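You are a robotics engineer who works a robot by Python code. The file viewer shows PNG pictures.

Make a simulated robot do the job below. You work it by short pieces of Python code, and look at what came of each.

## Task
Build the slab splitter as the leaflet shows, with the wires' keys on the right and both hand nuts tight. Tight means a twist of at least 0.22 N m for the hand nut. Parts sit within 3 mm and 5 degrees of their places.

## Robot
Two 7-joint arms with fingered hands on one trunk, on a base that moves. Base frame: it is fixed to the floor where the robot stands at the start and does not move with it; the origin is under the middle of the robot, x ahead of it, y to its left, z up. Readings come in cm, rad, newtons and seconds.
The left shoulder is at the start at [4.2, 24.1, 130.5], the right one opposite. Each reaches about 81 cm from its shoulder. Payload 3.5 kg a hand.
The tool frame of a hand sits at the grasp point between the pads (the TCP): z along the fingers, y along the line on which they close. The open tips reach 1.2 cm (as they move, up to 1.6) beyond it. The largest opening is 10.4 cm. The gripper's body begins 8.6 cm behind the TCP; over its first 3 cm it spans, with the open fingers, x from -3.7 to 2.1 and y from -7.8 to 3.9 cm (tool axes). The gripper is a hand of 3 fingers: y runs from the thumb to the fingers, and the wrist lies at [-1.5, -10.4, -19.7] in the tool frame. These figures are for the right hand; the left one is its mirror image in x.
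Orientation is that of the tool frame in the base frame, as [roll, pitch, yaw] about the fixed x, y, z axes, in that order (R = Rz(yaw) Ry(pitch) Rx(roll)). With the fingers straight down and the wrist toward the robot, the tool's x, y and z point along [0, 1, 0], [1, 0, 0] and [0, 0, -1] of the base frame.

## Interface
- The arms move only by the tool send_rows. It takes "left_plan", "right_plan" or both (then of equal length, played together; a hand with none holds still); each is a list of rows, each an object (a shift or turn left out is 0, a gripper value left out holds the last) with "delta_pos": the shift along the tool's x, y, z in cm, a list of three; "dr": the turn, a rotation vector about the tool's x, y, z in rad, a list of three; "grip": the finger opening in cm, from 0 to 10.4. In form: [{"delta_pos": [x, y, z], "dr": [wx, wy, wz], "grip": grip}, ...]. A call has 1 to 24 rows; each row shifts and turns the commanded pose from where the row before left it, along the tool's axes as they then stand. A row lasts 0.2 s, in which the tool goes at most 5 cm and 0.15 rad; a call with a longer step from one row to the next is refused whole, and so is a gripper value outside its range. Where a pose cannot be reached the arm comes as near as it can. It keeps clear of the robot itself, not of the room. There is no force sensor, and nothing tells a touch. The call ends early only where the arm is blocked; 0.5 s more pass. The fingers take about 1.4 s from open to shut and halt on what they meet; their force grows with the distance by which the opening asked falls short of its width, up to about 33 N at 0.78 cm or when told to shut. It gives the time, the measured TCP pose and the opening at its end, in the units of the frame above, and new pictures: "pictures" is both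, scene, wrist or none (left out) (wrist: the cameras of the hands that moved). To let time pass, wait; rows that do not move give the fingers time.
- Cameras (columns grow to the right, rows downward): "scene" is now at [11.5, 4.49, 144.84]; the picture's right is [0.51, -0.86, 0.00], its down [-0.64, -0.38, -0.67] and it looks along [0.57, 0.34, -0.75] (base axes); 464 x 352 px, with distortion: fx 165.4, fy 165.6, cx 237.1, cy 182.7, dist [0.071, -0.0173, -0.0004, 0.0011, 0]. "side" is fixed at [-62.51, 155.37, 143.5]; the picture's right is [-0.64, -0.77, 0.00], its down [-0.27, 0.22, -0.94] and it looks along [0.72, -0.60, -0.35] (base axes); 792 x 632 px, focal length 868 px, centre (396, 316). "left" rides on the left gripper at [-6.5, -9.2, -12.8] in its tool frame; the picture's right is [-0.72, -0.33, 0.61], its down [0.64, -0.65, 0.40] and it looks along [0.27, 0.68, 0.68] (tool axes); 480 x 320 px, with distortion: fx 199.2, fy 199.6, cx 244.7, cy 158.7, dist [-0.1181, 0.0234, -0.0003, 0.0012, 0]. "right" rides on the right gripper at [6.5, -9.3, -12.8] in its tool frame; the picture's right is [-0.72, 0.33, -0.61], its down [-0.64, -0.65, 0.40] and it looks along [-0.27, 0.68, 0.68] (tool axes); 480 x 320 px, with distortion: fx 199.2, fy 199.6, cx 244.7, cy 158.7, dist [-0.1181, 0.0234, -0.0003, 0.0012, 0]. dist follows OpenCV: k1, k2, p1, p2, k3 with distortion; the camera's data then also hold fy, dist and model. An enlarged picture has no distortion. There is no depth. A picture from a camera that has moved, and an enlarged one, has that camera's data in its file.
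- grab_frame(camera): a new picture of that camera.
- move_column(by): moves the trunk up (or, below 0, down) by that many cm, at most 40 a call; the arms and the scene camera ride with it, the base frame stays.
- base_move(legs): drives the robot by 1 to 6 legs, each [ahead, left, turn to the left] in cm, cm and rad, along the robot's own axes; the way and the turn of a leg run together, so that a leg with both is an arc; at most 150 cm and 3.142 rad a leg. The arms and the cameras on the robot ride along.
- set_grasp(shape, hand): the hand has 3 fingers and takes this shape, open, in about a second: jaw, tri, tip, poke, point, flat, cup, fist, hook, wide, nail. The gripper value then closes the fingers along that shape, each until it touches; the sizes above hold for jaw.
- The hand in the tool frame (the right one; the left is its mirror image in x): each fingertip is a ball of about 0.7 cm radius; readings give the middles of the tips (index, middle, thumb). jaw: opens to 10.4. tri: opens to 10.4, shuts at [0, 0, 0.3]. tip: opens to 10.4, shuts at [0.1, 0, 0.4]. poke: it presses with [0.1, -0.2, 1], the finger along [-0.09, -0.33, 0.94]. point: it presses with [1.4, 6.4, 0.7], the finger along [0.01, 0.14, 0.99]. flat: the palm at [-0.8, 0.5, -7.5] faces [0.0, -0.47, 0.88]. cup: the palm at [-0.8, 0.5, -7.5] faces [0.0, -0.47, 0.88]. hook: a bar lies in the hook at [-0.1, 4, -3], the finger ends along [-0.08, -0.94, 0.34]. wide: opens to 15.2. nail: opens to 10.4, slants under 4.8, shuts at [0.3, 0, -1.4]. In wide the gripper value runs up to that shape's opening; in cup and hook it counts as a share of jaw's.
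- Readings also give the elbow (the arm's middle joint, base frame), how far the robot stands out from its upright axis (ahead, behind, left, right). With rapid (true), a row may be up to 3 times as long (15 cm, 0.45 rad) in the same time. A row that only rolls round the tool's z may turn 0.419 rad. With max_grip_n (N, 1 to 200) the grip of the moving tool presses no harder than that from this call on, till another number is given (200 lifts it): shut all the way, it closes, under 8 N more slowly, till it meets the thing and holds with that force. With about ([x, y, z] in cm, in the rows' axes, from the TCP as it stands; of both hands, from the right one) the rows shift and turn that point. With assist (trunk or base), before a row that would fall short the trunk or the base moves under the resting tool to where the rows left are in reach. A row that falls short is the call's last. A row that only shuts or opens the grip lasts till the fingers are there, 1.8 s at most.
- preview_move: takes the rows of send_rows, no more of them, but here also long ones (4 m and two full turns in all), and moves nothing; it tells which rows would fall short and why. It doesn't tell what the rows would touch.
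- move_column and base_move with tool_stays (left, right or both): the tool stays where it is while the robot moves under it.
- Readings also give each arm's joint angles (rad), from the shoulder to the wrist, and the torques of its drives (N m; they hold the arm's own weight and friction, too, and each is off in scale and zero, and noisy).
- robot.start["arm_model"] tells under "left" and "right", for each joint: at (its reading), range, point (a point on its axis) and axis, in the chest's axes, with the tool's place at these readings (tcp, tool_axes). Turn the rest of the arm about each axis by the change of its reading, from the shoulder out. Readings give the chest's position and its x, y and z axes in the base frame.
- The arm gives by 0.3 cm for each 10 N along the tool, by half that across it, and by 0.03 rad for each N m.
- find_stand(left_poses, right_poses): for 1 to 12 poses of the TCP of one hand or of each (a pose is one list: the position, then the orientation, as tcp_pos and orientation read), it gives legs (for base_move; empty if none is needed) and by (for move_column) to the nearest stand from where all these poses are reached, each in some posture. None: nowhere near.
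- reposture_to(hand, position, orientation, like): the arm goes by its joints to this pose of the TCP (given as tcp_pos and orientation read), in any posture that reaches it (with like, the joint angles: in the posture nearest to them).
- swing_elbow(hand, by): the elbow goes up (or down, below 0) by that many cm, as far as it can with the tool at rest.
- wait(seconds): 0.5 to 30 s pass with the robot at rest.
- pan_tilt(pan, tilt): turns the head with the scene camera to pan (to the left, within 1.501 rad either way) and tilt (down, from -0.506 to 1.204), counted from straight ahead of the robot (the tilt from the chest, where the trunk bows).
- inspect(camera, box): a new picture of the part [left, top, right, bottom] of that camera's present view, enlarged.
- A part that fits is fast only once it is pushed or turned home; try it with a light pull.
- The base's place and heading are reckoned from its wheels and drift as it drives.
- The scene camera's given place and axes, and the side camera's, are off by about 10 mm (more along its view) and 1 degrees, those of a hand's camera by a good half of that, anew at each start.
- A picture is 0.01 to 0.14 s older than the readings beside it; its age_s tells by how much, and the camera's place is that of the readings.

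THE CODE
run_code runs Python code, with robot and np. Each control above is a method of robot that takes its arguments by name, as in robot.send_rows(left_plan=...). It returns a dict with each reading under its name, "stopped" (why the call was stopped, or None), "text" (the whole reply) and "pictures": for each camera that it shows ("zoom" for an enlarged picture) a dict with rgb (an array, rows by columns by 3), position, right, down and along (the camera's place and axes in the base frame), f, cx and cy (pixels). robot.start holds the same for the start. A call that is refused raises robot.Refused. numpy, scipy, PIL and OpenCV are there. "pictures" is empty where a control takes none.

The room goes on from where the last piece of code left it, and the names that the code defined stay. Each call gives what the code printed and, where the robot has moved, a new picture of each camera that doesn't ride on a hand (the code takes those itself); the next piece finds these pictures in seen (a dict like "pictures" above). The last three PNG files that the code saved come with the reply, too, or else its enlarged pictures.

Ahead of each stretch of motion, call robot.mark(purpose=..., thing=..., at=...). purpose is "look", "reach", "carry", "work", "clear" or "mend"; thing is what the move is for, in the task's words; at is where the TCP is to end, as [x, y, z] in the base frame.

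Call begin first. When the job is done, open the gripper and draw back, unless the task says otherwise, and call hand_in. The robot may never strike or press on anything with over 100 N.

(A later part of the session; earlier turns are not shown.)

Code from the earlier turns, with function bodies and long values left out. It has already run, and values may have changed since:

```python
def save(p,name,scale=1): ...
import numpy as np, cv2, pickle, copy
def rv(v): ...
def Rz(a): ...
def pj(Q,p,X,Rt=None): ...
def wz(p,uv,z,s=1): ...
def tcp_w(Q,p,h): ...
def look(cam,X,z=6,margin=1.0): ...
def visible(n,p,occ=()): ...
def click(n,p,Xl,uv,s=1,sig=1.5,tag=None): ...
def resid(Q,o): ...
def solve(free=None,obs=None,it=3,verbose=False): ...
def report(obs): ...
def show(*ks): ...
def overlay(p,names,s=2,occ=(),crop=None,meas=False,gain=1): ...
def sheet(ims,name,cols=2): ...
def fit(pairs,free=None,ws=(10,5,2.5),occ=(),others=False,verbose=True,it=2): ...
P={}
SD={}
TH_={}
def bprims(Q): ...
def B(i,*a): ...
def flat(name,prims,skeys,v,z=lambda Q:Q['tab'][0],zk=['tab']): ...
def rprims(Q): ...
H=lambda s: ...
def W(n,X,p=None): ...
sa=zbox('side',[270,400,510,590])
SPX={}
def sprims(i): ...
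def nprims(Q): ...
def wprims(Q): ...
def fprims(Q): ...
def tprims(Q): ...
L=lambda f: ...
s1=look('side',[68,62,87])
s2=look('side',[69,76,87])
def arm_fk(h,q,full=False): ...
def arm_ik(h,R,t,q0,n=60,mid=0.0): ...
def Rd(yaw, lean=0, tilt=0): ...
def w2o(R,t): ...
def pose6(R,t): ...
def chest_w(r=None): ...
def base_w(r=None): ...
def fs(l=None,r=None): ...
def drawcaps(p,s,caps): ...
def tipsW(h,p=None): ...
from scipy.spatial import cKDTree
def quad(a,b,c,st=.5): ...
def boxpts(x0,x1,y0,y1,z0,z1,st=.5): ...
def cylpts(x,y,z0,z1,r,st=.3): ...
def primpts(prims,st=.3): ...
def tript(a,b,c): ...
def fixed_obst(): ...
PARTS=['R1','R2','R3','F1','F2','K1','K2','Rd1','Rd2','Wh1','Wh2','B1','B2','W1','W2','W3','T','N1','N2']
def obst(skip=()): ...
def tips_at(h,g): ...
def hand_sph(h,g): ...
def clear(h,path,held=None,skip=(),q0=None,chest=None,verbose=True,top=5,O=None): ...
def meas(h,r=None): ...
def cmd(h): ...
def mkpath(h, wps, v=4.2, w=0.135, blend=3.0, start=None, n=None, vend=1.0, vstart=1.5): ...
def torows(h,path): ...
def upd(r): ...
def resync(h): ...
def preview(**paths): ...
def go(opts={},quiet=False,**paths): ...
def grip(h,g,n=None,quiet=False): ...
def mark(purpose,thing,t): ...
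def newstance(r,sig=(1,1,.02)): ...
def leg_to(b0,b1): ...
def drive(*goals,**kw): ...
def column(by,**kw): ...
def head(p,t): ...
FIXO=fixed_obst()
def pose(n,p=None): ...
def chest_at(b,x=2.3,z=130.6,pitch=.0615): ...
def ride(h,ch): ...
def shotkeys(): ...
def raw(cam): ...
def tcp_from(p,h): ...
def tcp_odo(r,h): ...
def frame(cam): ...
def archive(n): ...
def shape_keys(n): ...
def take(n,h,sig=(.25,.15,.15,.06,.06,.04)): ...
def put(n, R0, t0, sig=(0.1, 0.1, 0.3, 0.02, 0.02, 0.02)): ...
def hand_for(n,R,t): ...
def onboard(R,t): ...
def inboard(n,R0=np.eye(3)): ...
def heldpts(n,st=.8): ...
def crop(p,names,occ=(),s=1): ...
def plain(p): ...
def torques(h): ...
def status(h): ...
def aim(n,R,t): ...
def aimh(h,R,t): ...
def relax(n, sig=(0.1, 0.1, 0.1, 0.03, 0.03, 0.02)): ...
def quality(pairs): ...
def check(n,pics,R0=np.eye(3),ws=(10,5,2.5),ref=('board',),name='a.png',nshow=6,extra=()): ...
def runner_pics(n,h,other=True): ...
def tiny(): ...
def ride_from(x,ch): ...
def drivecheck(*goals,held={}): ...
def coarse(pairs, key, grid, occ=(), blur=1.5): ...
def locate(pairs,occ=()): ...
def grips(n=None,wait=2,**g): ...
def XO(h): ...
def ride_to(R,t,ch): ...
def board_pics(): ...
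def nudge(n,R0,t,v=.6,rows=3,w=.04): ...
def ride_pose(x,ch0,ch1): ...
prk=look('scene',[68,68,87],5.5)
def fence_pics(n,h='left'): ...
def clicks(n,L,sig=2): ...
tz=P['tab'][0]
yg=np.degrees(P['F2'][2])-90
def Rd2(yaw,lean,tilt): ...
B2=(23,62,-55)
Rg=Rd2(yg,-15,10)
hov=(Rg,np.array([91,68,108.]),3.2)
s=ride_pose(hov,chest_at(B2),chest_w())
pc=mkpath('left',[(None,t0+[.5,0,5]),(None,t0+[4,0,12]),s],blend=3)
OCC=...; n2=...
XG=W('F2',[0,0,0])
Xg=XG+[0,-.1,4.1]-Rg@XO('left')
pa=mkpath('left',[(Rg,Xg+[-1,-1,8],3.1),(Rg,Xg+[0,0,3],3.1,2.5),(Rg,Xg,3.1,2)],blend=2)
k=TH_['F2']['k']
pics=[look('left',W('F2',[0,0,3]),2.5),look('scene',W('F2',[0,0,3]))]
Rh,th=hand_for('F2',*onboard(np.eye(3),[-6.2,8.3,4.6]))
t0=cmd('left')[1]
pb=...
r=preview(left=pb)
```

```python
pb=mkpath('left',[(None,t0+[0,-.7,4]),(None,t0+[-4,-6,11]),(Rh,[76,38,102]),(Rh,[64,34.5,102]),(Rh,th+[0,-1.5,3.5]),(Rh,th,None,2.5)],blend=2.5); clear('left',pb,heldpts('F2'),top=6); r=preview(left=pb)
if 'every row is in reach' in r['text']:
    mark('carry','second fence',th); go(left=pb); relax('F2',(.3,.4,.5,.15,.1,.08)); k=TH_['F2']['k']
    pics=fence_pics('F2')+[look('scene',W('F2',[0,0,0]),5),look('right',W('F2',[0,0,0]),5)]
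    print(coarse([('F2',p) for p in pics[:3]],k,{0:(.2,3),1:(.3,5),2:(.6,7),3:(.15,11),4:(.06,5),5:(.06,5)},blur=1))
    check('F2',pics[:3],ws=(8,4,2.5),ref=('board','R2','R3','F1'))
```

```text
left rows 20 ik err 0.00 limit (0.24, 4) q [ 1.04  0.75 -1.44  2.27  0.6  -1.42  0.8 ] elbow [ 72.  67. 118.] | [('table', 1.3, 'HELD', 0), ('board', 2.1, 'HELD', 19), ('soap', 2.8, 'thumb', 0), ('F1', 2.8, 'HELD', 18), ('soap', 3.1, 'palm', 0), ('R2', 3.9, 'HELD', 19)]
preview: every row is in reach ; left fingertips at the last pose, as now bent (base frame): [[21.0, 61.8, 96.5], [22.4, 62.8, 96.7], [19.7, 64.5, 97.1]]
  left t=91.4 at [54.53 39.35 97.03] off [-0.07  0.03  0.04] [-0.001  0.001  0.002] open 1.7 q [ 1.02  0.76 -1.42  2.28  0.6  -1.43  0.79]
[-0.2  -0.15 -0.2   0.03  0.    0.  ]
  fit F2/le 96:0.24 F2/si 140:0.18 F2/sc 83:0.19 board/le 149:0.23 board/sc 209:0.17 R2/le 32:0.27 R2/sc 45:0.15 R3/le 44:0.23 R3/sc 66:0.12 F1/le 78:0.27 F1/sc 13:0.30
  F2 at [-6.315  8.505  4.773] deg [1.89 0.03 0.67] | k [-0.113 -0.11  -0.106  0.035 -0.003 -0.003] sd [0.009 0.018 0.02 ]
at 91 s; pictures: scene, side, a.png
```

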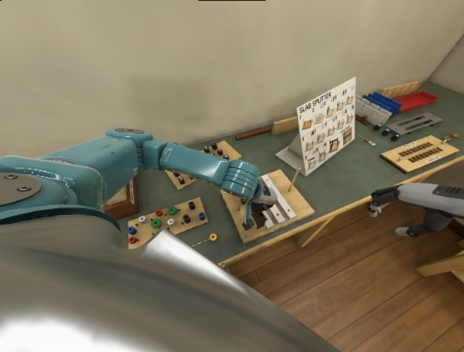

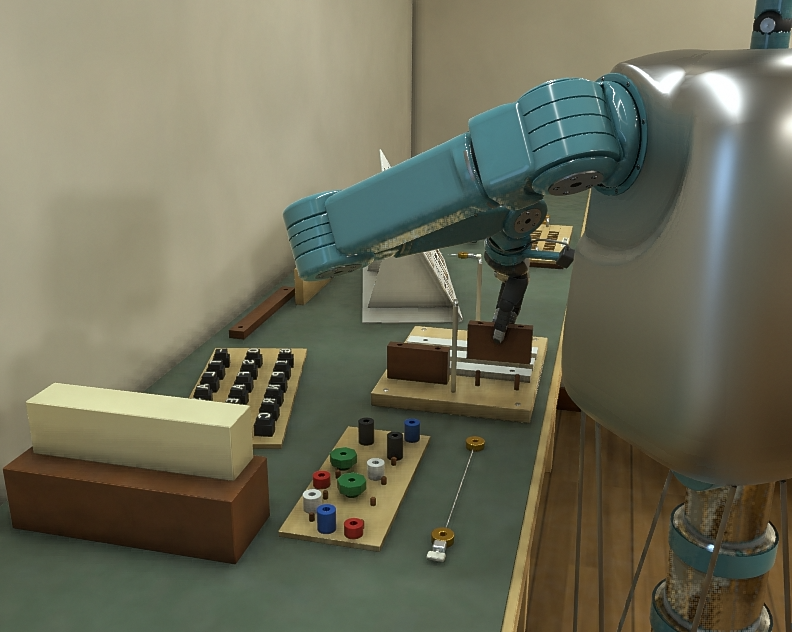

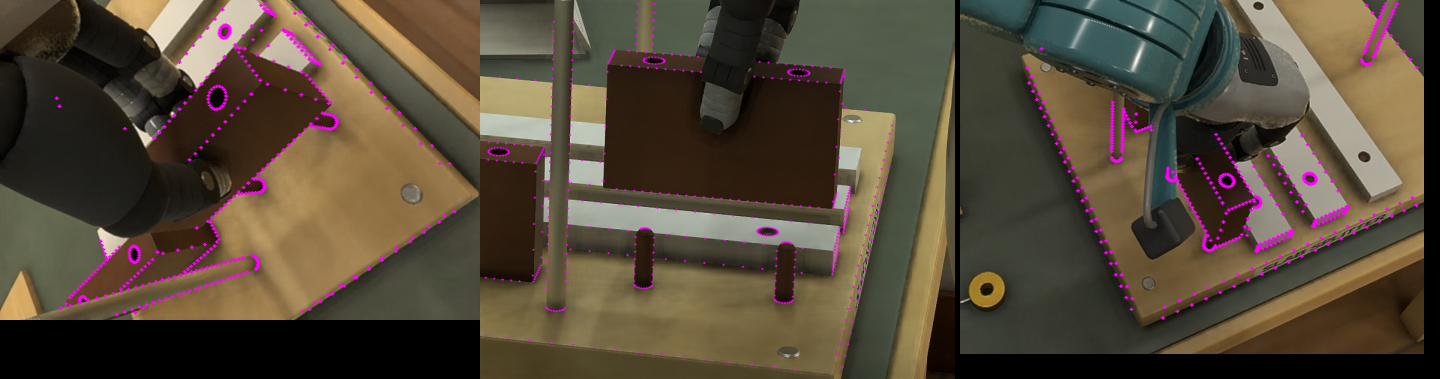

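```python
def fcheck(n,R0,name=None):
    k=TH_[n]['k']; pics=fence_pics(n)+[look('scene',W(n,[0,0,0]),5)]
    coarse([(n,p) for p in pics],k,{1:(.2,5),2:(.4,9),3:(.06,5),4:(.03,3),5:(.04,5)},blur=1)
    return check(n,pics,R0,ws=(6,3,2),ref=('board','R2','R3','F1'),name=name)
I3=np.eye(3); tgt=[-6.2,8.3]; mark('carry','second fence',aim('F2',*onboard(I3,tgt+[0]))[1])
nudge('F2',I3,tgt+[2.8],.8,3); t,r=fcheck('F2',I3); err=np.hypot(t[0]-tgt[0],abs(t[1]-tgt[1])+3*abs(np.radians(r[2]))); print(err); tiny()
if err<.17:
    mark('work','second fence',aim('F2',*onboard(I3,tgt+[0]))[1])
    nudge('F2',I3,tgt+[2.0],.5,2); t,r=fcheck('F2',I3)
    if t[2]<2.25 and abs(r[1])<2:
        nudge('F2',I3,tgt+[-.1],.7,4); status('left'); fcheck('F2',I3,'a.png')
```

```text
fit F2/le 96:0.24 F2/si 140:0.18 F2/sc 81:0.15 board/le 123:0.33 board/sc 160:0.19 R2/le 31:0.22 R2/sc 52:0.15 R3/le 45:0.19 R3/sc 77:0.13 F1/le 77:0.22
  F2 at [-6.166  8.238  2.812] deg [-0.28 -0.21 -0.06] | k [ 0.006 -0.019 -0.009 -0.004  0.002  0.002] sd [0.009 0.018 0.019]
0.07323558786706592
  fit F2/le 96:0.24 F2/si 140:0.20 F2/sc 81:0.17 board/le 104:0.29 board/sc 145:0.18 R2/le 33:0.20 R2/sc 52:0.13 R3/le 37:0.25 R3/sc 81:0.16 F1/le 77:0.22
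  F2 at [-6.165  8.284  2.036] deg [ 0.12  0.66 -0.01] | k [ 0.001 -0.003  0.014 -0.001 -0.011 -0.   ] sd [0.009 0.018 0.018]
  left t=94.4 at [54.78 39.28 92.24] off [ 0.18 -0.04  0.16] [-0.003  0.002  0.003] open 1.65 q [ 0.92  0.76 -1.47  2.2   0.44 -1.3   0.79]
  fit F2/le 96:0.23 F2/si 140:0.18 F2/sc 78:0.21 board/le 81:0.38 board/sc 103:0.22 R2/le 40:0.20 R2/sc 58:0.16 R3/le 33:0.19 R3/sc 81:0.09 F1/le 72:0.22
  F2 at [-6.16   8.33   0.023] deg [-0.01 -0.03 -0.03] | k [ 0.003 -0.029 -0.033  0.003  0.003  0.   ] sd [0.008 0.017 0.016]
at 94 s; pictures: scene, side, a.png
```

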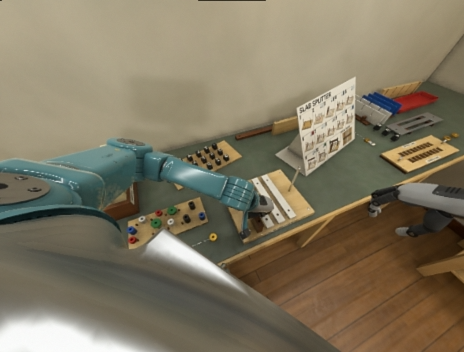

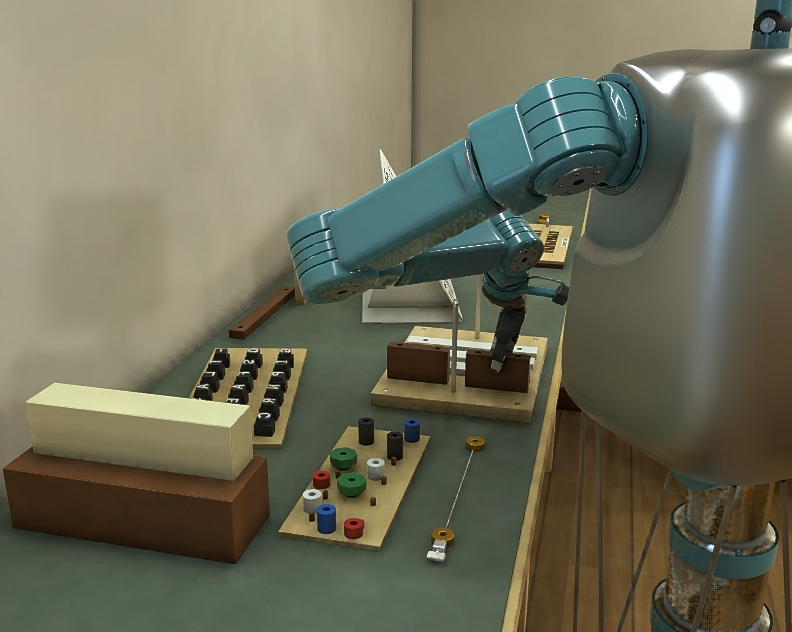

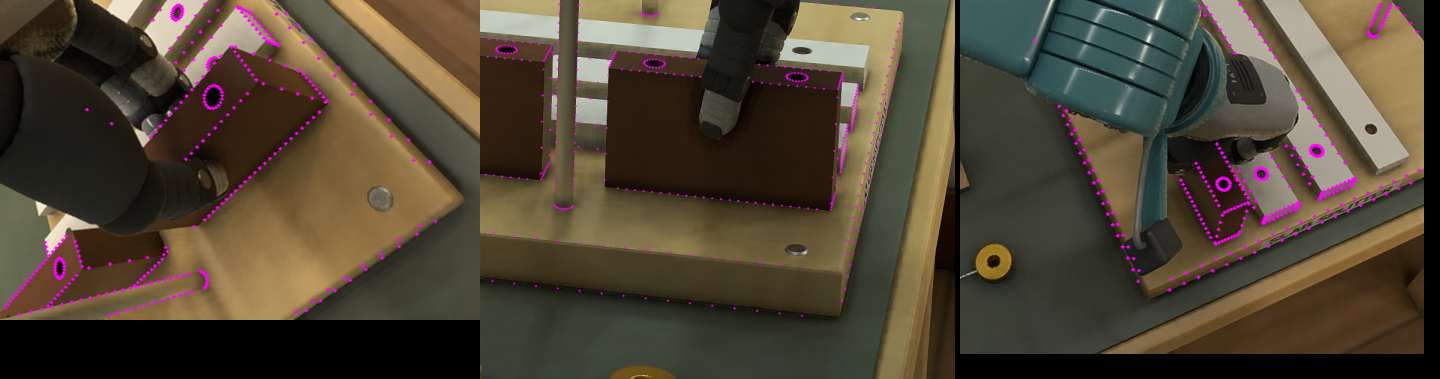

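```python
occ=list(SPX); prs3=[(n,prk) for n in SPX]+[(n,p) for n in SPX for p in(s1,s2)]
fit(prs3,list(SPX)+['ss','ns','rack'],ws=(5,2.5),occ=occ,others=True,verbose=False); show('ss','ns','rack'); print({n:P[n].round(2).tolist() for n in SPX})
zt=P['tab'][0]+P['rack'][0]
RP=[]
for uv in [(612,292),(564,386),(511,489),(456,600),(337,356),(275,456),(207,564)]: RP.append(wz(sa,uv,zt+1.05,1.5))
print(np.array(RP))
im=overlay(prk,list(SPX),2.5,occ)
for u in pj(P,prk,np.array(RP))*2.5: cv2.circle(im,(int(u[0]),int(u[1])),4,(0,255,255),-1)
save(im[100:800],'a.png')
```

```text
ss [1.094 0.445 3.184 2.59  1.992 1.39 ] +- [0.001 0.002 0.006 0.006 0.005 0.005]
ns [1.778 1.996 0.799 0.426 0.88 ] +- [0.003 0.006 0.008 0.004 0.008]
rack [0.796] +- [0.004]
{'K1': [69.95, 58.68, 0.0], 'K2': [65.14, 61.76, 0.0], 'B1': [64.08, 56.32, 0.0], 'B2': [68.59, 79.98, 0.0], 'Wh1': [66.27, 67.25, 0.0], 'Wh2': [71.56, 76.41, 0.0], 'Rd1': [72.25, 70.94, 0.0], 'Rd2': [65.32, 80.18, 0.0], 'N1': [70.92, 66.1, -0.08], 'N2': [67.96, 72.12, -0.17]}
[[64.74  64.026 87.845]
 [64.73  68.987 87.845]
 [64.729 73.986 87.845]
 [64.681 78.91  87.845]
 [70.718 68.984 87.845]
 [70.719 73.967 87.845]
 [70.742 78.909 87.845]]
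at 94 s; pictures: a.png
```

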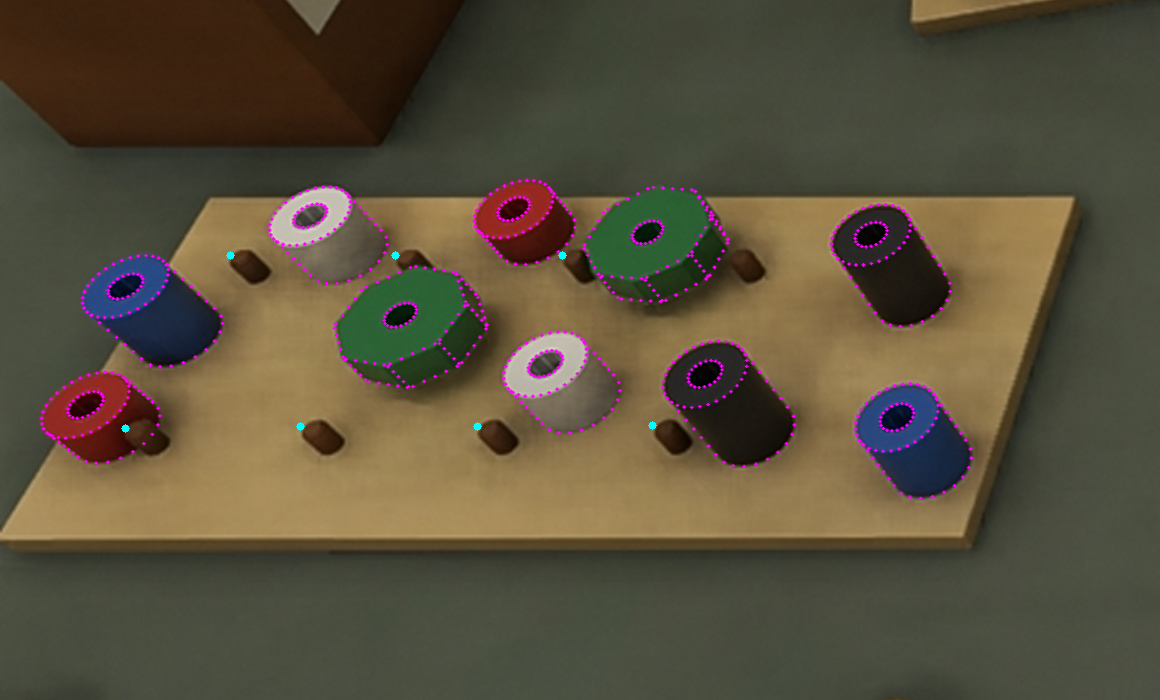

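```python
FIXO['rack']=cKDTree(boxpts(61.7,73.8,54.2,81.8,tz,zt,.3)); FIXO['rackpegs']=cKDTree(np.vstack([cylpts(a,63.65+5*i,zt,zt+1.0,.3,.15) for a in(64.72,70.72) for i in range(4)]))
GH={'K':2.5,'B':2.05,'W':1.6,'R':1.24,'N':1.75}
def SO(h): return np.array([.25 if h=='left' else -.25,.12,0])
def best_yaw(n,gone,g=3.0,yaws=range(-120,91,10)):
    O=obst(list(gone)+[n,'rack']); X=W(n,[0,0,0]); S,N=hand_sph('left',g); out=[]
    for y in yaws:
        R=Rd(y); Y=(S[:,:3]-SO('left'))@R.T+X+[0,0,GH[n[0]]]; out.append((y,min(float((T.query(Y,distance_upper_bound=10)[0]-S[:,3]).min()) for T in O.values())))
    print(n,' '.join('%d:%.1f'%x for x in out))
gone=[]
for n in ['K2','K1','Rd1','Rd2','Wh1','Wh2','B1','B2']: best_yaw(n,gone); gone.append(n)
BM=(20,37,0); ch=chest_at(BM)
for y,X in [(-20,[60.9,19.5,105]),(-20,[60.9,19.5,97.5]),(-60,[60.9,19.5,97.5]),(-20,[60.9,42.5,105]),(-20,[60.9,42.5,97.5]),(-20,[65.3,80,88]),(-40,[71.5,76.4,88.4]),(180,[55.5,66.5,87.2]),(0,[60.9,31,93])]:
    print(y,X,end=' ');clear('left',[(Rd(y),np.array(X),3)],chest=ch,q0=[1,1,-1.2,1.7,1.2,-1.1,0] if y!=180 else [1,1.5,-1.2,1.7,2.3,-1.5,-2],top=2,O=obst(list(SPX)+['W1']))
tiny()
```

```text
K2 -120:0.6 -110:0.6 -100:0.6 -90:0.5 -80:0.5 -70:0.5 -60:0.5 -50:0.4 -40:0.4 -30:0.5 -20:0.4 -10:0.4 0:0.7 10:1.1 20:1.4 30:1.1 40:0.9 50:0.6 60:0.5 70:0.4 80:0.4 90:0.4
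K1 -120:1.7 -110:1.9 -100:1.9 -90:2.0 -80:2.2 -70:2.5 -60:2.9 -50:3.3 -40:3.4 -30:2.9 -20:2.4 -10:2.0 0:1.6 10:1.4 20:1.4 30:1.5 40:1.8 50:2.0 60:1.9 70:1.9 80:2.0 90:1.9
Rd1 -120:-0.5 -110:-0.6 -100:-0.6 -90:-0.5 -80:-0.6 -70:-0.4 -60:-0.3 -50:-0.2 -40:-0.5 -30:-0.6 -20:-0.7 -10:-0.6 0:-0.5 10:-0.2 20:0.2 30:-0.1 40:-0.5 50:-0.7 60:-0.5 70:-0.4 80:-0.4 90:-0.2
Rd2 -120:-0.3 -110:-0.1 -100:-0.3 -90:-0.4 -80:-0.4 -70:-0.2 -60:0.1 -50:-0.3 -40:-0.8 -30:-0.8 -20:-0.8 -10:-0.8 0:-0.8 10:-0.8 20:-0.8 30:-0.8 40:-0.4 50:-0.1 60:-0.2 70:-0.2 80:-0.1 90:0.2
Wh1 -120:-0.1 -110:-0.1 -100:0.0 -90:0.2 -80:0.3 -70:-0.1 -60:-0.3 -50:-0.4 -40:-0.4 -30:-0.4 -20:-0.4 -10:-0.4 0:-0.5 10:-0.4 20:-0.3 30:0.1 40:-0.1 50:-0.2 60:-0.2 70:-0.1 80:-0.2 90:-0.2
Wh2 -120:-1.4 -110:-0.6 -100:-0.1 -90:-0.3 -80:-0.4 -70:-0.4 -60:-0.5 -50:-0.5 -40:-0.2 -30:0.2 -20:0.7 -10:0.2 0:-0.4 10:-0.4 20:0.0 30:-0.5 40:-0.3 50:-0.1 60:-0.3 70:-0.4 80:-0.5 90:-0.5
B1 -120:3.8 -110:3.6 -100:3.5 -90:3.6 -80:3.8 -70:4.1 -60:4.5 -50:5.0 -40:5.3 -30:5.0 -20:4.7 -10:4.4 0:4.3 10:4.3 20:2.8 30:0.7 40:-0.8 50:-0.1 60:1.8 70:2.0 80:1.4 90:1.5
B2 -120:1.2 -110:1.3 -100:0.9 -90:0.6 -80:0.3 -70:0.0 -60:-0.1 -50:-0.1 -40:-0.0 -30:0.1 -20:-0.1 -10:-0.1 0:-0.1 10:0.1 20:0.4 30:0.7 40:1.1 50:1.4 60:1.8 70:2.0 80:1.6 90:1.3
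-20 [60.9, 19.5, 105] left rows 1 ik err 0.00 limit (0.19, 2) q [ 1.22 -0.21 -1.39  1.52  0.53 -1.6   1.21] elbow [ 51.  52. 119.] | [('board', 1.9, 'index', 0), ('board', 7.9, 'palm', 0)]
-20 [60.9, 19.5, 97.5] left rows 1 ik err 0.00 limit (0.2, 2) q [ 1.03 -0.2  -1.42  1.43  0.35 -1.48  1.17] elbow [ 48.  52. 114.] | [('board', 0.6, 'palm', 0), ('board', 1.1, 'index', 0)]
-60 [60.9, 19.5, 97.5] left rows 1 ik err 0.00 limit (0.34, 2) q [ 1.09 -0.06 -1.38  1.44  0.75 -1.09  0.41] elbow [ 50.  56. 115.] | [('board', 0.6, 'palm', 0), ('board', 1.1, 'index', 0)]
-20 [60.9, 42.5, 105] left rows 1 ik err 0.00 limit (0.29, 4) q [ 1.13  0.55 -1.26  2.22  0.64 -1.58  1.12] elbow [ 48.  75. 118.] | [('board', 1.9, 'index', 0), ('board', 7.9, 'palm', 0)]
-20 [60.9, 42.5, 97.5] left rows 1 ik err 0.00 limit (0.39, 4) q [ 0.92  0.55 -1.29  2.13  0.43 -1.45  1.06] elbow [ 45.  75. 113.] | [('board', 0.6, 'palm', 0), ('board', 1.1, 'index', 0)]
-20 [65.3, 80, 88] left rows 1 ik err 0.00 limit (0.98, 4) q [ 0.68  1.26 -1.15  1.53  1.41 -0.43 -0.15] elbow [ 32.  89. 122.] | [('rack', 0.1, 'middle', 0), ('table', 0.9, 'index', 0)]
-40 [71.5, 76.4, 88.4] left rows 1 ik err 0.00 limit (1.11, 5) q [ 0.82  0.98 -1.04  1.17  1.75 -0.75 -0.86] elbow [ 38.  85. 118.] | [('rackpegs', 0.3, 'thumb', 0), ('rack', 0.5, 'middle', 0)]
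180 [55.5, 66.5, 87.2] left rows 1 ik err 0.00 limit (0.29, 6) q [ 1.06  0.75 -1.48  1.4   1.6  -1.72 -2.48] elbow [ 45.  80. 118.] | [('table', 0.1, 'index', 0), ('rack', 2.6, 'thumb', 0)]
0 [60.9, 31, 93] left rows 1 ik err 0.00 limit (0.34, 6) q [ 0.86  0.06 -1.39  1.7   0.16 -1.67  1.4 ] elbow [ 46.  60. 110.] | [('R3', 2.5, 'index', 0), ('R2', 2.8, 'middle', 0)]
at 94 s; pictures: a.png
```

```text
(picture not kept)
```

```python
s=ride_pose((Rd(-40),np.array([69,57,108.]),3.2),chest_at(BM),chest_w()); s2_=ride_pose((Rd(62),np.array([51,-5,108.]),4.0),chest_at(BM),chest_w()); t0=cmd('left')[1]
mark('clear','second fence',s[1]); grip('left',3.2); put('F2',I3,[-6.2,8.3,0]); OCC+=['F2']
pc=mkpath('left',[(None,t0+[0,0,4]),(None,t0+[3,-3,9]),s],blend=3); clear('left',pc); pr_=mkpath('right',[s2_],n=len(pc)); r=preview(left=pc,right=pr_)
if 'every row is in reach' in r['text']:
    go(left=pc,right=pr_); drivecheck(BM); mark('reach','first black spacer',[69,57,108]); drive(BM); head(.15,.92)
    n1=board_pics(); n1+=[(n,n1[0][1]) for n in('R2','R3','F1','F2')]; locate(n1,occ=OCC)
    p1=look('left',W('K1',[0,0,1]),3); p2=look('right',[[61,19.5,103],[61,42.5,103],[61,30,88]],3,1.2)
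    sheet([crop(n1[0][1],['board','F1','F2'],OCC),crop(p1,list(SPX),list(SPX)),crop(p2,['board'],OCC)],'a.png',3)
```

```text
grip left 3.28 [[-0.58, 2.31, 0.44], [1.08, 2.28, 0.36], [0.03, -2.31, 0.27]] None
left rows 8 ik err 0.00 limit (0.25, 4) q [ 1.25  0.98 -1.17  1.92  1.26 -1.08  0.22] elbow [ 75.  71. 125.] | [('F2', 0.4, 'index', 0), ('R2', 2.7, 'index', 0), ('board', 2.8, 'index', 0), ('board', 4.9, 'flange', 0), ('R3', 5.3, 'index', 0)]
preview: every row is in reach ; left fingertips at the last pose, as now bent (base frame): [[35.4, 64.0, 108.2], [36.8, 64.9, 108.2], [33.4, 68.3, 108.3]] ; right fingertips at the last pose, as now bent (base frame): [[-0.7, 15.4, 108.2], [0.4, 14.2, 108.2], [-4.2, 11.3, 108.3]]
  left t=98.4 at [ 67.85  33.33 108.37] off [ 0.15 -0.06 -0.11] [-0.002 -0.004 -0.   ] open 3.35 q [ 1.24  0.98 -1.16  1.93  1.26 -1.08  0.21]
  right t=98.4 at [  6.42  12.49 108.38] off [-0.2   0.02 -0.06] [-0.002  0.002 -0.001] open 3.97 q [ 1.64  1.83 -1.67  2.    2.08 -1.12 -1.06]
max a 23.0 [((53, 68), 4.3), (('left', 'board'), 9.4), (('left', 'F1'), 13.6), (('left', 'F2'), 16.3), (('left', 'K1'), 17.3)]
base [19.776 37.491  0.012] None []
  fit board/sc 131:0.15 board/sc 124:0.23 R2/sc 148:0.15 R3/sc 125:0.16 F1/sc 112:0.30 F2/sc 122:0.34
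  moved by [ 0.2   -0.4   -0.006] base [19.81  36.848  0.01 ]
at 103 s; pictures: scene, side, a.png
```

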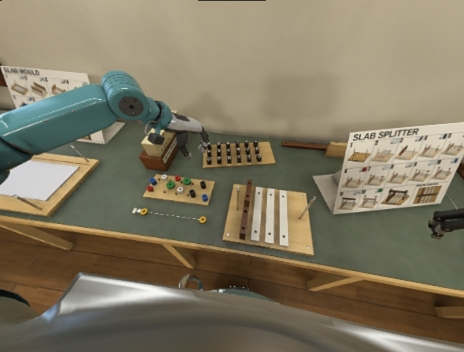

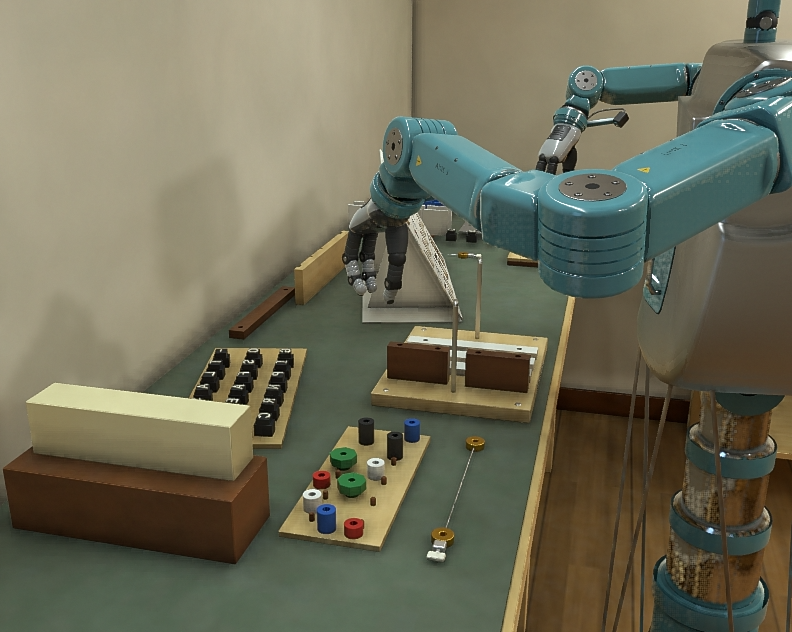

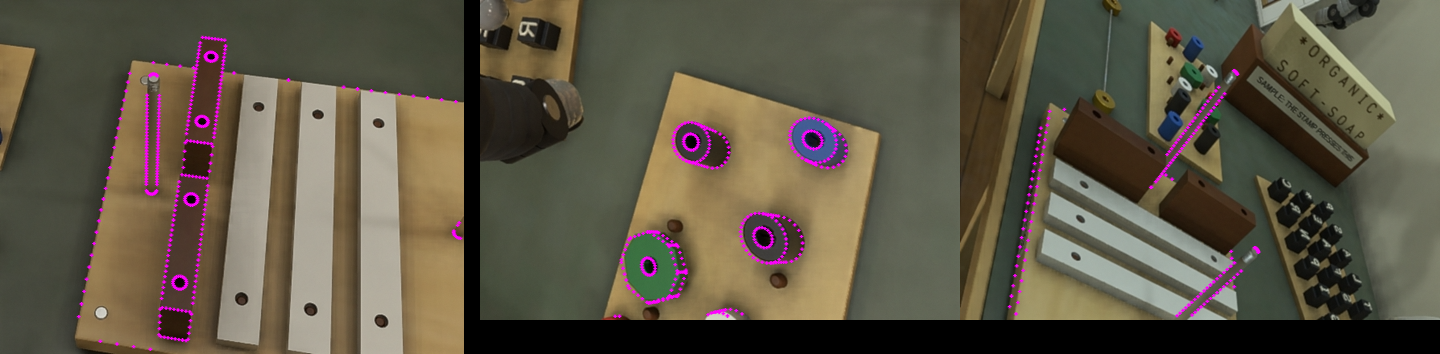

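```python
src5=r'''
NAMES={'K':'black spacer','R':'red spacer','W':'white spacer','B':'blue spacer','N':'hand nut'}
def onrack(): return [n for n in SPX if 'hand' not in TH_[n] and 'local' not in TH_[n]]
def placed(): return [n for n in PARTS if 'local' in TH_[n]]
def sp_target(n,yaw,h='left'): R=Rd(yaw); return R,W(n,[0,0,GH[n[0]]])-R@SO(h)
def rackfit(n,h='left',name=None,free=()):
    pics=[look(h,W(n,[0,0,1]),2.2),look('side',W(n,[0,0,1]))]; occ=onrack(); pr=[(m,p) for m in occ for p in pics]
    fit(pr,shotkeys()[1:]+list(free),ws=(8,4,2),occ=occ,verbose=False); quality([x for x in pr if x[0]==n])
    if name: sheet([crop(p,occ,occ) for p in pics],name,3)
def upright(n,yaw=None,Rh=None):
    a,b=TH_[n]['inhand'](P); Rh=Rd(yaw) if Rh is None else Rh; R=Rh@a; z=R[:,2]; w=np.cross(z,[0,0,1.]); return rv(w*np.arcsin(np.linalg.norm(w))/(np.linalg.norm(w)+1e-12))@R
def postxy(side): return [0,11.5*side]
def sp_pics(n,h='left',other=True):
    o='right' if h=='left' else 'left'; X=W(n,[0,0,0])
    return [look(h,X+[0,0,.5],3.5),look('side',X),look(o,X,5),look('scene',X+[0,0,-3],4),look(h,np.r_[X[:2],92.],1.8)]
def sp_check(n,side,h='left',name=None,ws=(8,4,2),use=(0,1,2,4)):
    pics=sp_pics(n,h); pics=[pics[i] for i in use]; k=TH_[n]['k']; occ=['board']+placed()+[n]
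    ref=['board']+[m for m in('R1','R3','R2','F1','F2') if m in occ]; pr=[(m,p) for m in ref for p in pics if p['cam']!='side']; own=[(n,p) for p in pics]
    fit(pr,shotkeys()[1:],ws=(ws[0],ws[1]),occ=occ,verbose=False)
    coarse(own,k,{0:(.3,7),1:(.3,7),2:(.3,7)},occ,blur=1)
    fit(pr+own,shotkeys()[1:]+[k],ws=ws[1:],occ=occ,verbose=False); quality(own+pr[:len(pics)-1])
    Rb,tb=pose('board'); R,t=pose(n); t=Rb.T@(t-tb)-np.r_[postxy(side),0]; tilt=np.degrees((Rb.T@R)[:2,2]); print('  %s off the post'%n,t.round(2),'tilt',tilt.round(1),'k',P[k],'sd',SD[k][:3])
    if name: sheet([crop(p,[n,'board'],occ) for p in pics[:3]],name,3)
    return t,tilt
def sp_aim(n,side,z,yaw=None):
    h=TH_[n]['hand']; R=upright(n,yaw,None if yaw is not None else tcp_w(P,frame(h),h)[0]); return R,W('board',postxy(side)+[z])
def sp_nudge(n,side,z,v=.6,rows=2):
    h=TH_[n]['hand']; Rh,th=aim(n,*sp_aim(n,side,z)); ok=go(quiet=True,**{h:mkpath(h,[(Rh,th)],v=v,w=.05,n=rows)}); relax(n,(.1,.1,.2,.05,.05,1e-4)); return ok
'''
open('sp.py','w').write(src5); exec(src5)
n='K1'; rackfit(n); Rg,Xg=sp_target(n,-40)
pa=mkpath('left',[(Rg,Xg+[0,0,5],3.4),(Rg,Xg,3.4,2)]); clear('left',pa,skip=[n]); mark('reach','black spacer',Xg); go(left=pa)
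rackfit(n); Rw,tw=tcp_w(P,frame('left'),'left'); print('TCP off',Rg.T@(tw-Xg))
Rh,th=aimh('left',Rg,Xg); go(left=[(Rh,th,2.8)],quiet=True); grips(12,wait=2,left=0); take(n,'left',(.2,.2,.2,.08,.08,1e-4))
PH=P['bs'][6]; Rh,th=hand_for(n,*sp_aim(n,-1,PH+1.2,-40)); t0=cmd('left')[1]
pb=mkpath('left',[(None,t0+[0,0,5]),(None,[66,50,106]),(None,[62,36,110]),(Rh,th+[0,1.5,2]),(Rh,th,None,2)],blend=3); clear('left',pb,heldpts(n)); r=preview(left=pb)
if 'every row is in reach' in r['text']:
    mark('carry','black spacer',th); go(left=pb); sp_check(n,-1,name='a.png')
```

```text
fit K1/le 76:0.22 K1/si 76:0.39
left rows 8 ik err 0.00 limit (0.6, 4) q [ 0.88  0.84 -1.21  1.58  1.08 -0.7   0.  ] elbow [ 40.  82. 116.] | [('K2', 0.4, 'thumb', 7), ('rack', 1.4, 'index', 7), ('table', 2.1, 'index', 7), ('B1', 3.4, 'thumb', 7), ('rackpegs', 3.6, 'thumb', 7)]
  left t=105.3 at [69.74 58.59 89.42] off [0.05 0.03 0.12] [ 0.001 -0.001  0.003] open 3.49 q [ 0.93  0.86 -1.29  1.58  1.1  -0.67  0.03]
  fit K1/le 63:0.25 K1/si 61:0.36
TCP off [ 0.283  0.079 -0.114]
  grip left 1.48 [[-0.64, 1.42, 0.42], [1.15, 1.47, 0.35], [-0.04, -1.38, 0.25]] None
left rows 15 ik err 0.00 limit (0.31, 2) q [ 1.43 -0.1  -1.52  1.57  0.83 -1.28  1.02] elbow [ 53.  55. 125.] | [('rack', 1.4, 'HELD', 0), ('board', 1.5, 'HELD', 14), ('table', 2.2, 'HELD', 0), ('K2', 2.4, 'thumb', 0), ('board', 2.7, 'index', 14)]
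preview: every row is in reach ; left fingertips at the last pose, as now bent (base frame): [[38.1, 50.8, 106.4], [38.3, 52.5, 106.4], [35.3, 51.6, 106.5]]
  left t=110.9 at [ 60.84  19.35 106.81] off [ 0.22 -0.07  0.16] [0.002 0.002 0.003] open 1.3 q [ 1.43 -0.1  -1.52  1.56  0.84 -1.28  1.01]
  fit K1/le 45:0.25 K1/si 61:0.26 K1/ri 65:0.25 K1/le 45:0.21 board/le 86:0.09 board/ri 75:0.22 board/le 111:0.09
  K1 off the post [ 0.21  0.2  16.08] tilt [ 1.  -2.8] k [ 0.021  0.012 -0.047  0.04   0.025  0.   ] sd [0.01  0.015 0.018]
at 111 s; pictures: scene, side, a.png
```

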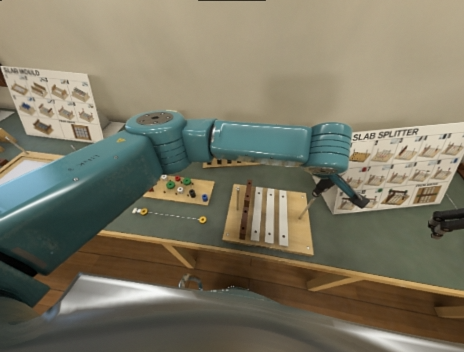

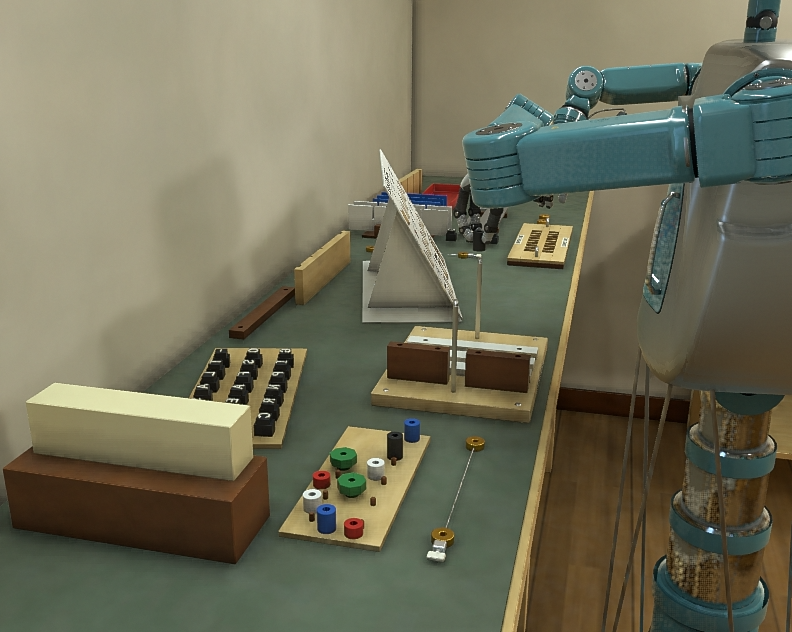

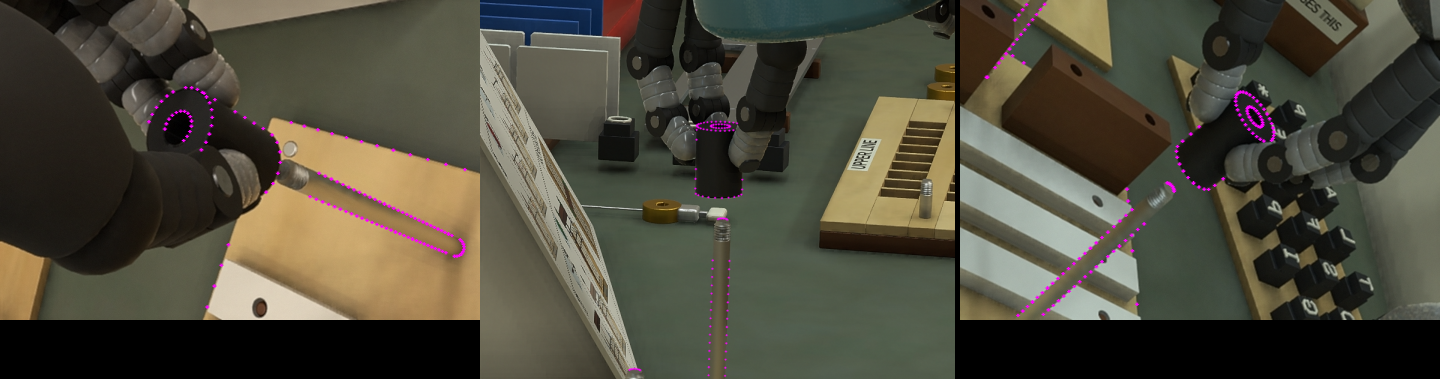

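```python
src5+=r'''
def thread(n,side,zend,name='a.png'):
    PH=P['bs'][6]; h=TH_[n]['hand']; mark('carry',NAMES[n[0]],aim(n,*sp_aim(n,side,zend))[1])
    for i in range(3):
        sp_nudge(n,side,PH+.25,.6,2); t,tl=sp_check(n,side,h,ws=(6,3,2))
        if np.hypot(*t[:2])<.13: break
    else: return False
    sp_nudge(n,side,PH-.5,.5,2); t,tl=sp_check(n,side,h,ws=(6,3,2),name=name)
    return t[2]<PH-.25 and np.hypot(*t[:2])<.12
'''
exec(src5); open('sp.py','w').write(src5)
ok=thread('K1',-1,PH-5); print(ok); status('left')
```

```text
fit K1/le 45:0.28 K1/si 62:0.29 K1/ri 65:0.30 K1/le 45:0.18 board/le 83:0.12 board/ri 64:0.22 board/le 114:0.12
  K1 off the post [-0.01  0.1  15.01] tilt [0.3 0.2] k [ 0.016  0.007  0.017  0.001 -0.007 -0.   ] sd [0.01  0.015 0.018]
  fit K1/le 43:0.34 K1/si 61:0.24 K1/ri 67:0.25 K1/le 42:0.20 board/le 83:0.07 board/ri 68:0.24 board/le 114:0.11
  K1 off the post [-0.01 -0.06 14.25] tilt [0.1 1.3] k [ 0.007 -0.044 -0.025 -0.009 -0.02  -0.   ] sd [0.01  0.015 0.018]
True
  left t=112.5 at [ 60.48  19.26 104.97] off [0.11 0.04 0.19] [ 0.002 -0.001  0.002] open 1.43 q [ 1.38 -0.07 -1.55  1.6   0.74 -1.23  1.06]
at 112 s; pictures: scene, side, a.png
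```

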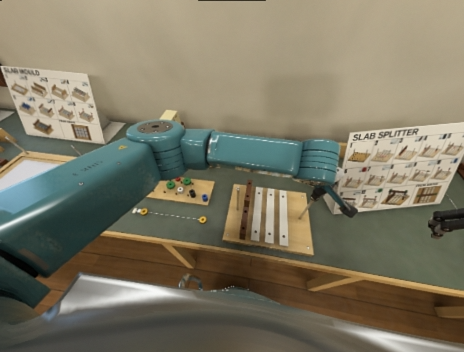

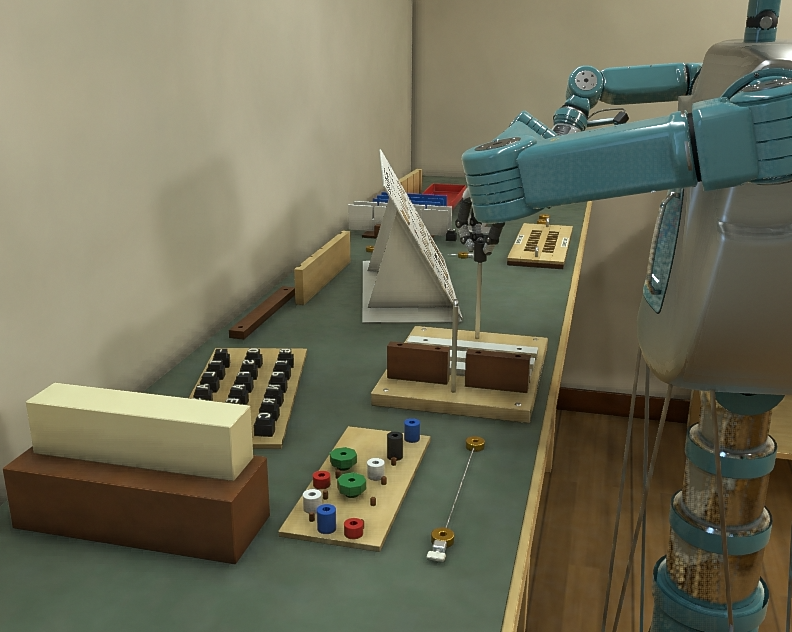

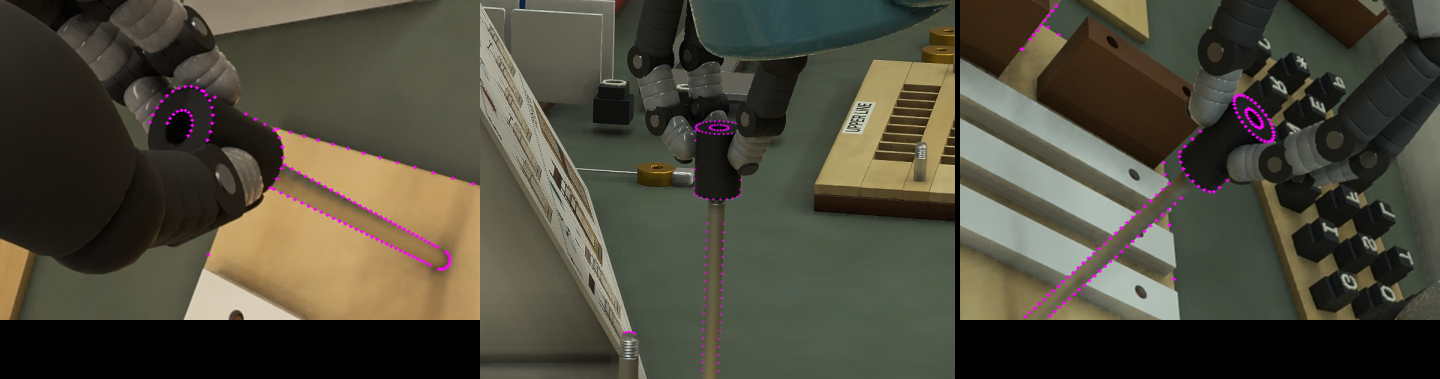

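```python
src5+=r'''
ZS={'K':0,'R':4.2,'W':6.6,'B':9.6}
def slide(n,side,depth=5.0):
    PH=P['bs'][6]; h=TH_[n]['hand']; z=max(PH-depth-GH[n[0]],ZS[n[0]]+.05); Rh,th=aim(n,*sp_aim(n,side,z)); mark('work',NAMES[n[0]],th)
    go(**{h:mkpath(h,[(cmd(h)[0],th)],v=2,vstart=1)})
    t=meas(h)[1]-cmd(h)[1]
    if t[2]>.5: print('held up'); return False
    grip(h,3.0); put(n,np.eye(3),postxy(side)+[ZS[n[0]]],(.08,.08,.5,.01,.01,0)); return True
def seatcheck(ns,name='a.png',cams=('side','right')):
    pics=[look(c,W(ns[0],[0,0,1]),5 if c!='side' else 6) for c in cams]; occ=['board']+placed()
    pr=[(m,p) for m in ['board','R1','R3','R2','F1','F2'] for p in pics if p['cam']!='side']; fit(pr,shotkeys()[1:],ws=(8,4,2),occ=occ,verbose=False)
    for n in ns:
        fit([(n,p) for p in pics],[TH_[n]['k']],ws=(6,3,2),occ=occ,verbose=False); quality([(n,p) for p in pics]); print('  ',n,inboard(n)[0])
    if name: sheet([crop(p,ns,occ) for p in pics],name,3)
def to_rack(n,yaw,g,hover=0,h='left'):
    Rg,Xg=sp_target(n,yaw); t0=cmd(h)[1]; top=W('board',[0,0,P['bs'][6]])[2]+3.5
    wp=[(None,np.r_[t0[:2],top+1])]+([(None,[63,42,top+3])] if t0[1]<30 else [])+[(Rg,np.r_[Xg[0],Xg[1]-2,top-4],g),(Rg,Xg+[0,0,5],g),(Rg,Xg+[0,0,hover],g,2)]
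    pa=mkpath(h,wp,blend=2.5); clear(h,pa,skip=[n]); r=preview(**{h:pa})
    if 'every row is in reach' not in r['text']: return False
    mark('reach',NAMES[n[0]],Xg); return go(**{h:pa})
'''
exec(src5); open('sp.py','w').write(src5)
if slide('K1',-1):
    to_rack('K2',20,2.9,2.2); seatcheck(['K1'],'b.png'); rackfit('K2',name='a.png')
```

```text
left t=113.7 at [60.44 19.35 97.93] off [0.06 0.13 0.17] [ 0.001 -0.001  0.002] open 1.44 q [ 1.25 -0.07 -1.63  1.52  0.6  -1.12  1.08]
  grip left 2.98 [[-0.61, 2.2, 0.43], [1.15, 2.22, 0.36], [0.01, -2.23, 0.31]] None
left rows 20 ik err 0.00 limit (0.29, 4) q [ 0.98  0.89 -1.47  1.98  0.37 -1.35  1.61] elbow [ 41.  83. 118.] | [('board', 0.9, 'middle', 0), ('board', 2.3, 'palm', 0), ('Wh1', 3.0, 'middle', 19), ('rackpegs', 3.0, 'middle', 19), ('B1', 3.1, 'thumb', 19)]
preview: every row is in reach ; left fingertips at the last pose, as now bent (base frame): [[17.0, 89.5, 91.2], [15.5, 90.5, 91.2], [14.1, 86.1, 91.3]]
  left t=119.4 at [65.02 61.6  91.58] off [-0.1   0.11  0.08] [-0.002 -0.002  0.002] open 3.04 q [ 1.02  0.9  -1.51  1.98  0.38 -1.34  1.64]
  fit K1/si 12:0.09 K1/ri 61:0.30
   K1 [  0.007 -11.502   0.005]
  fit K2/le 61:0.24 K2/si 75:0.40
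at 119 s; pictures: scene, side, b.png, a.png
```

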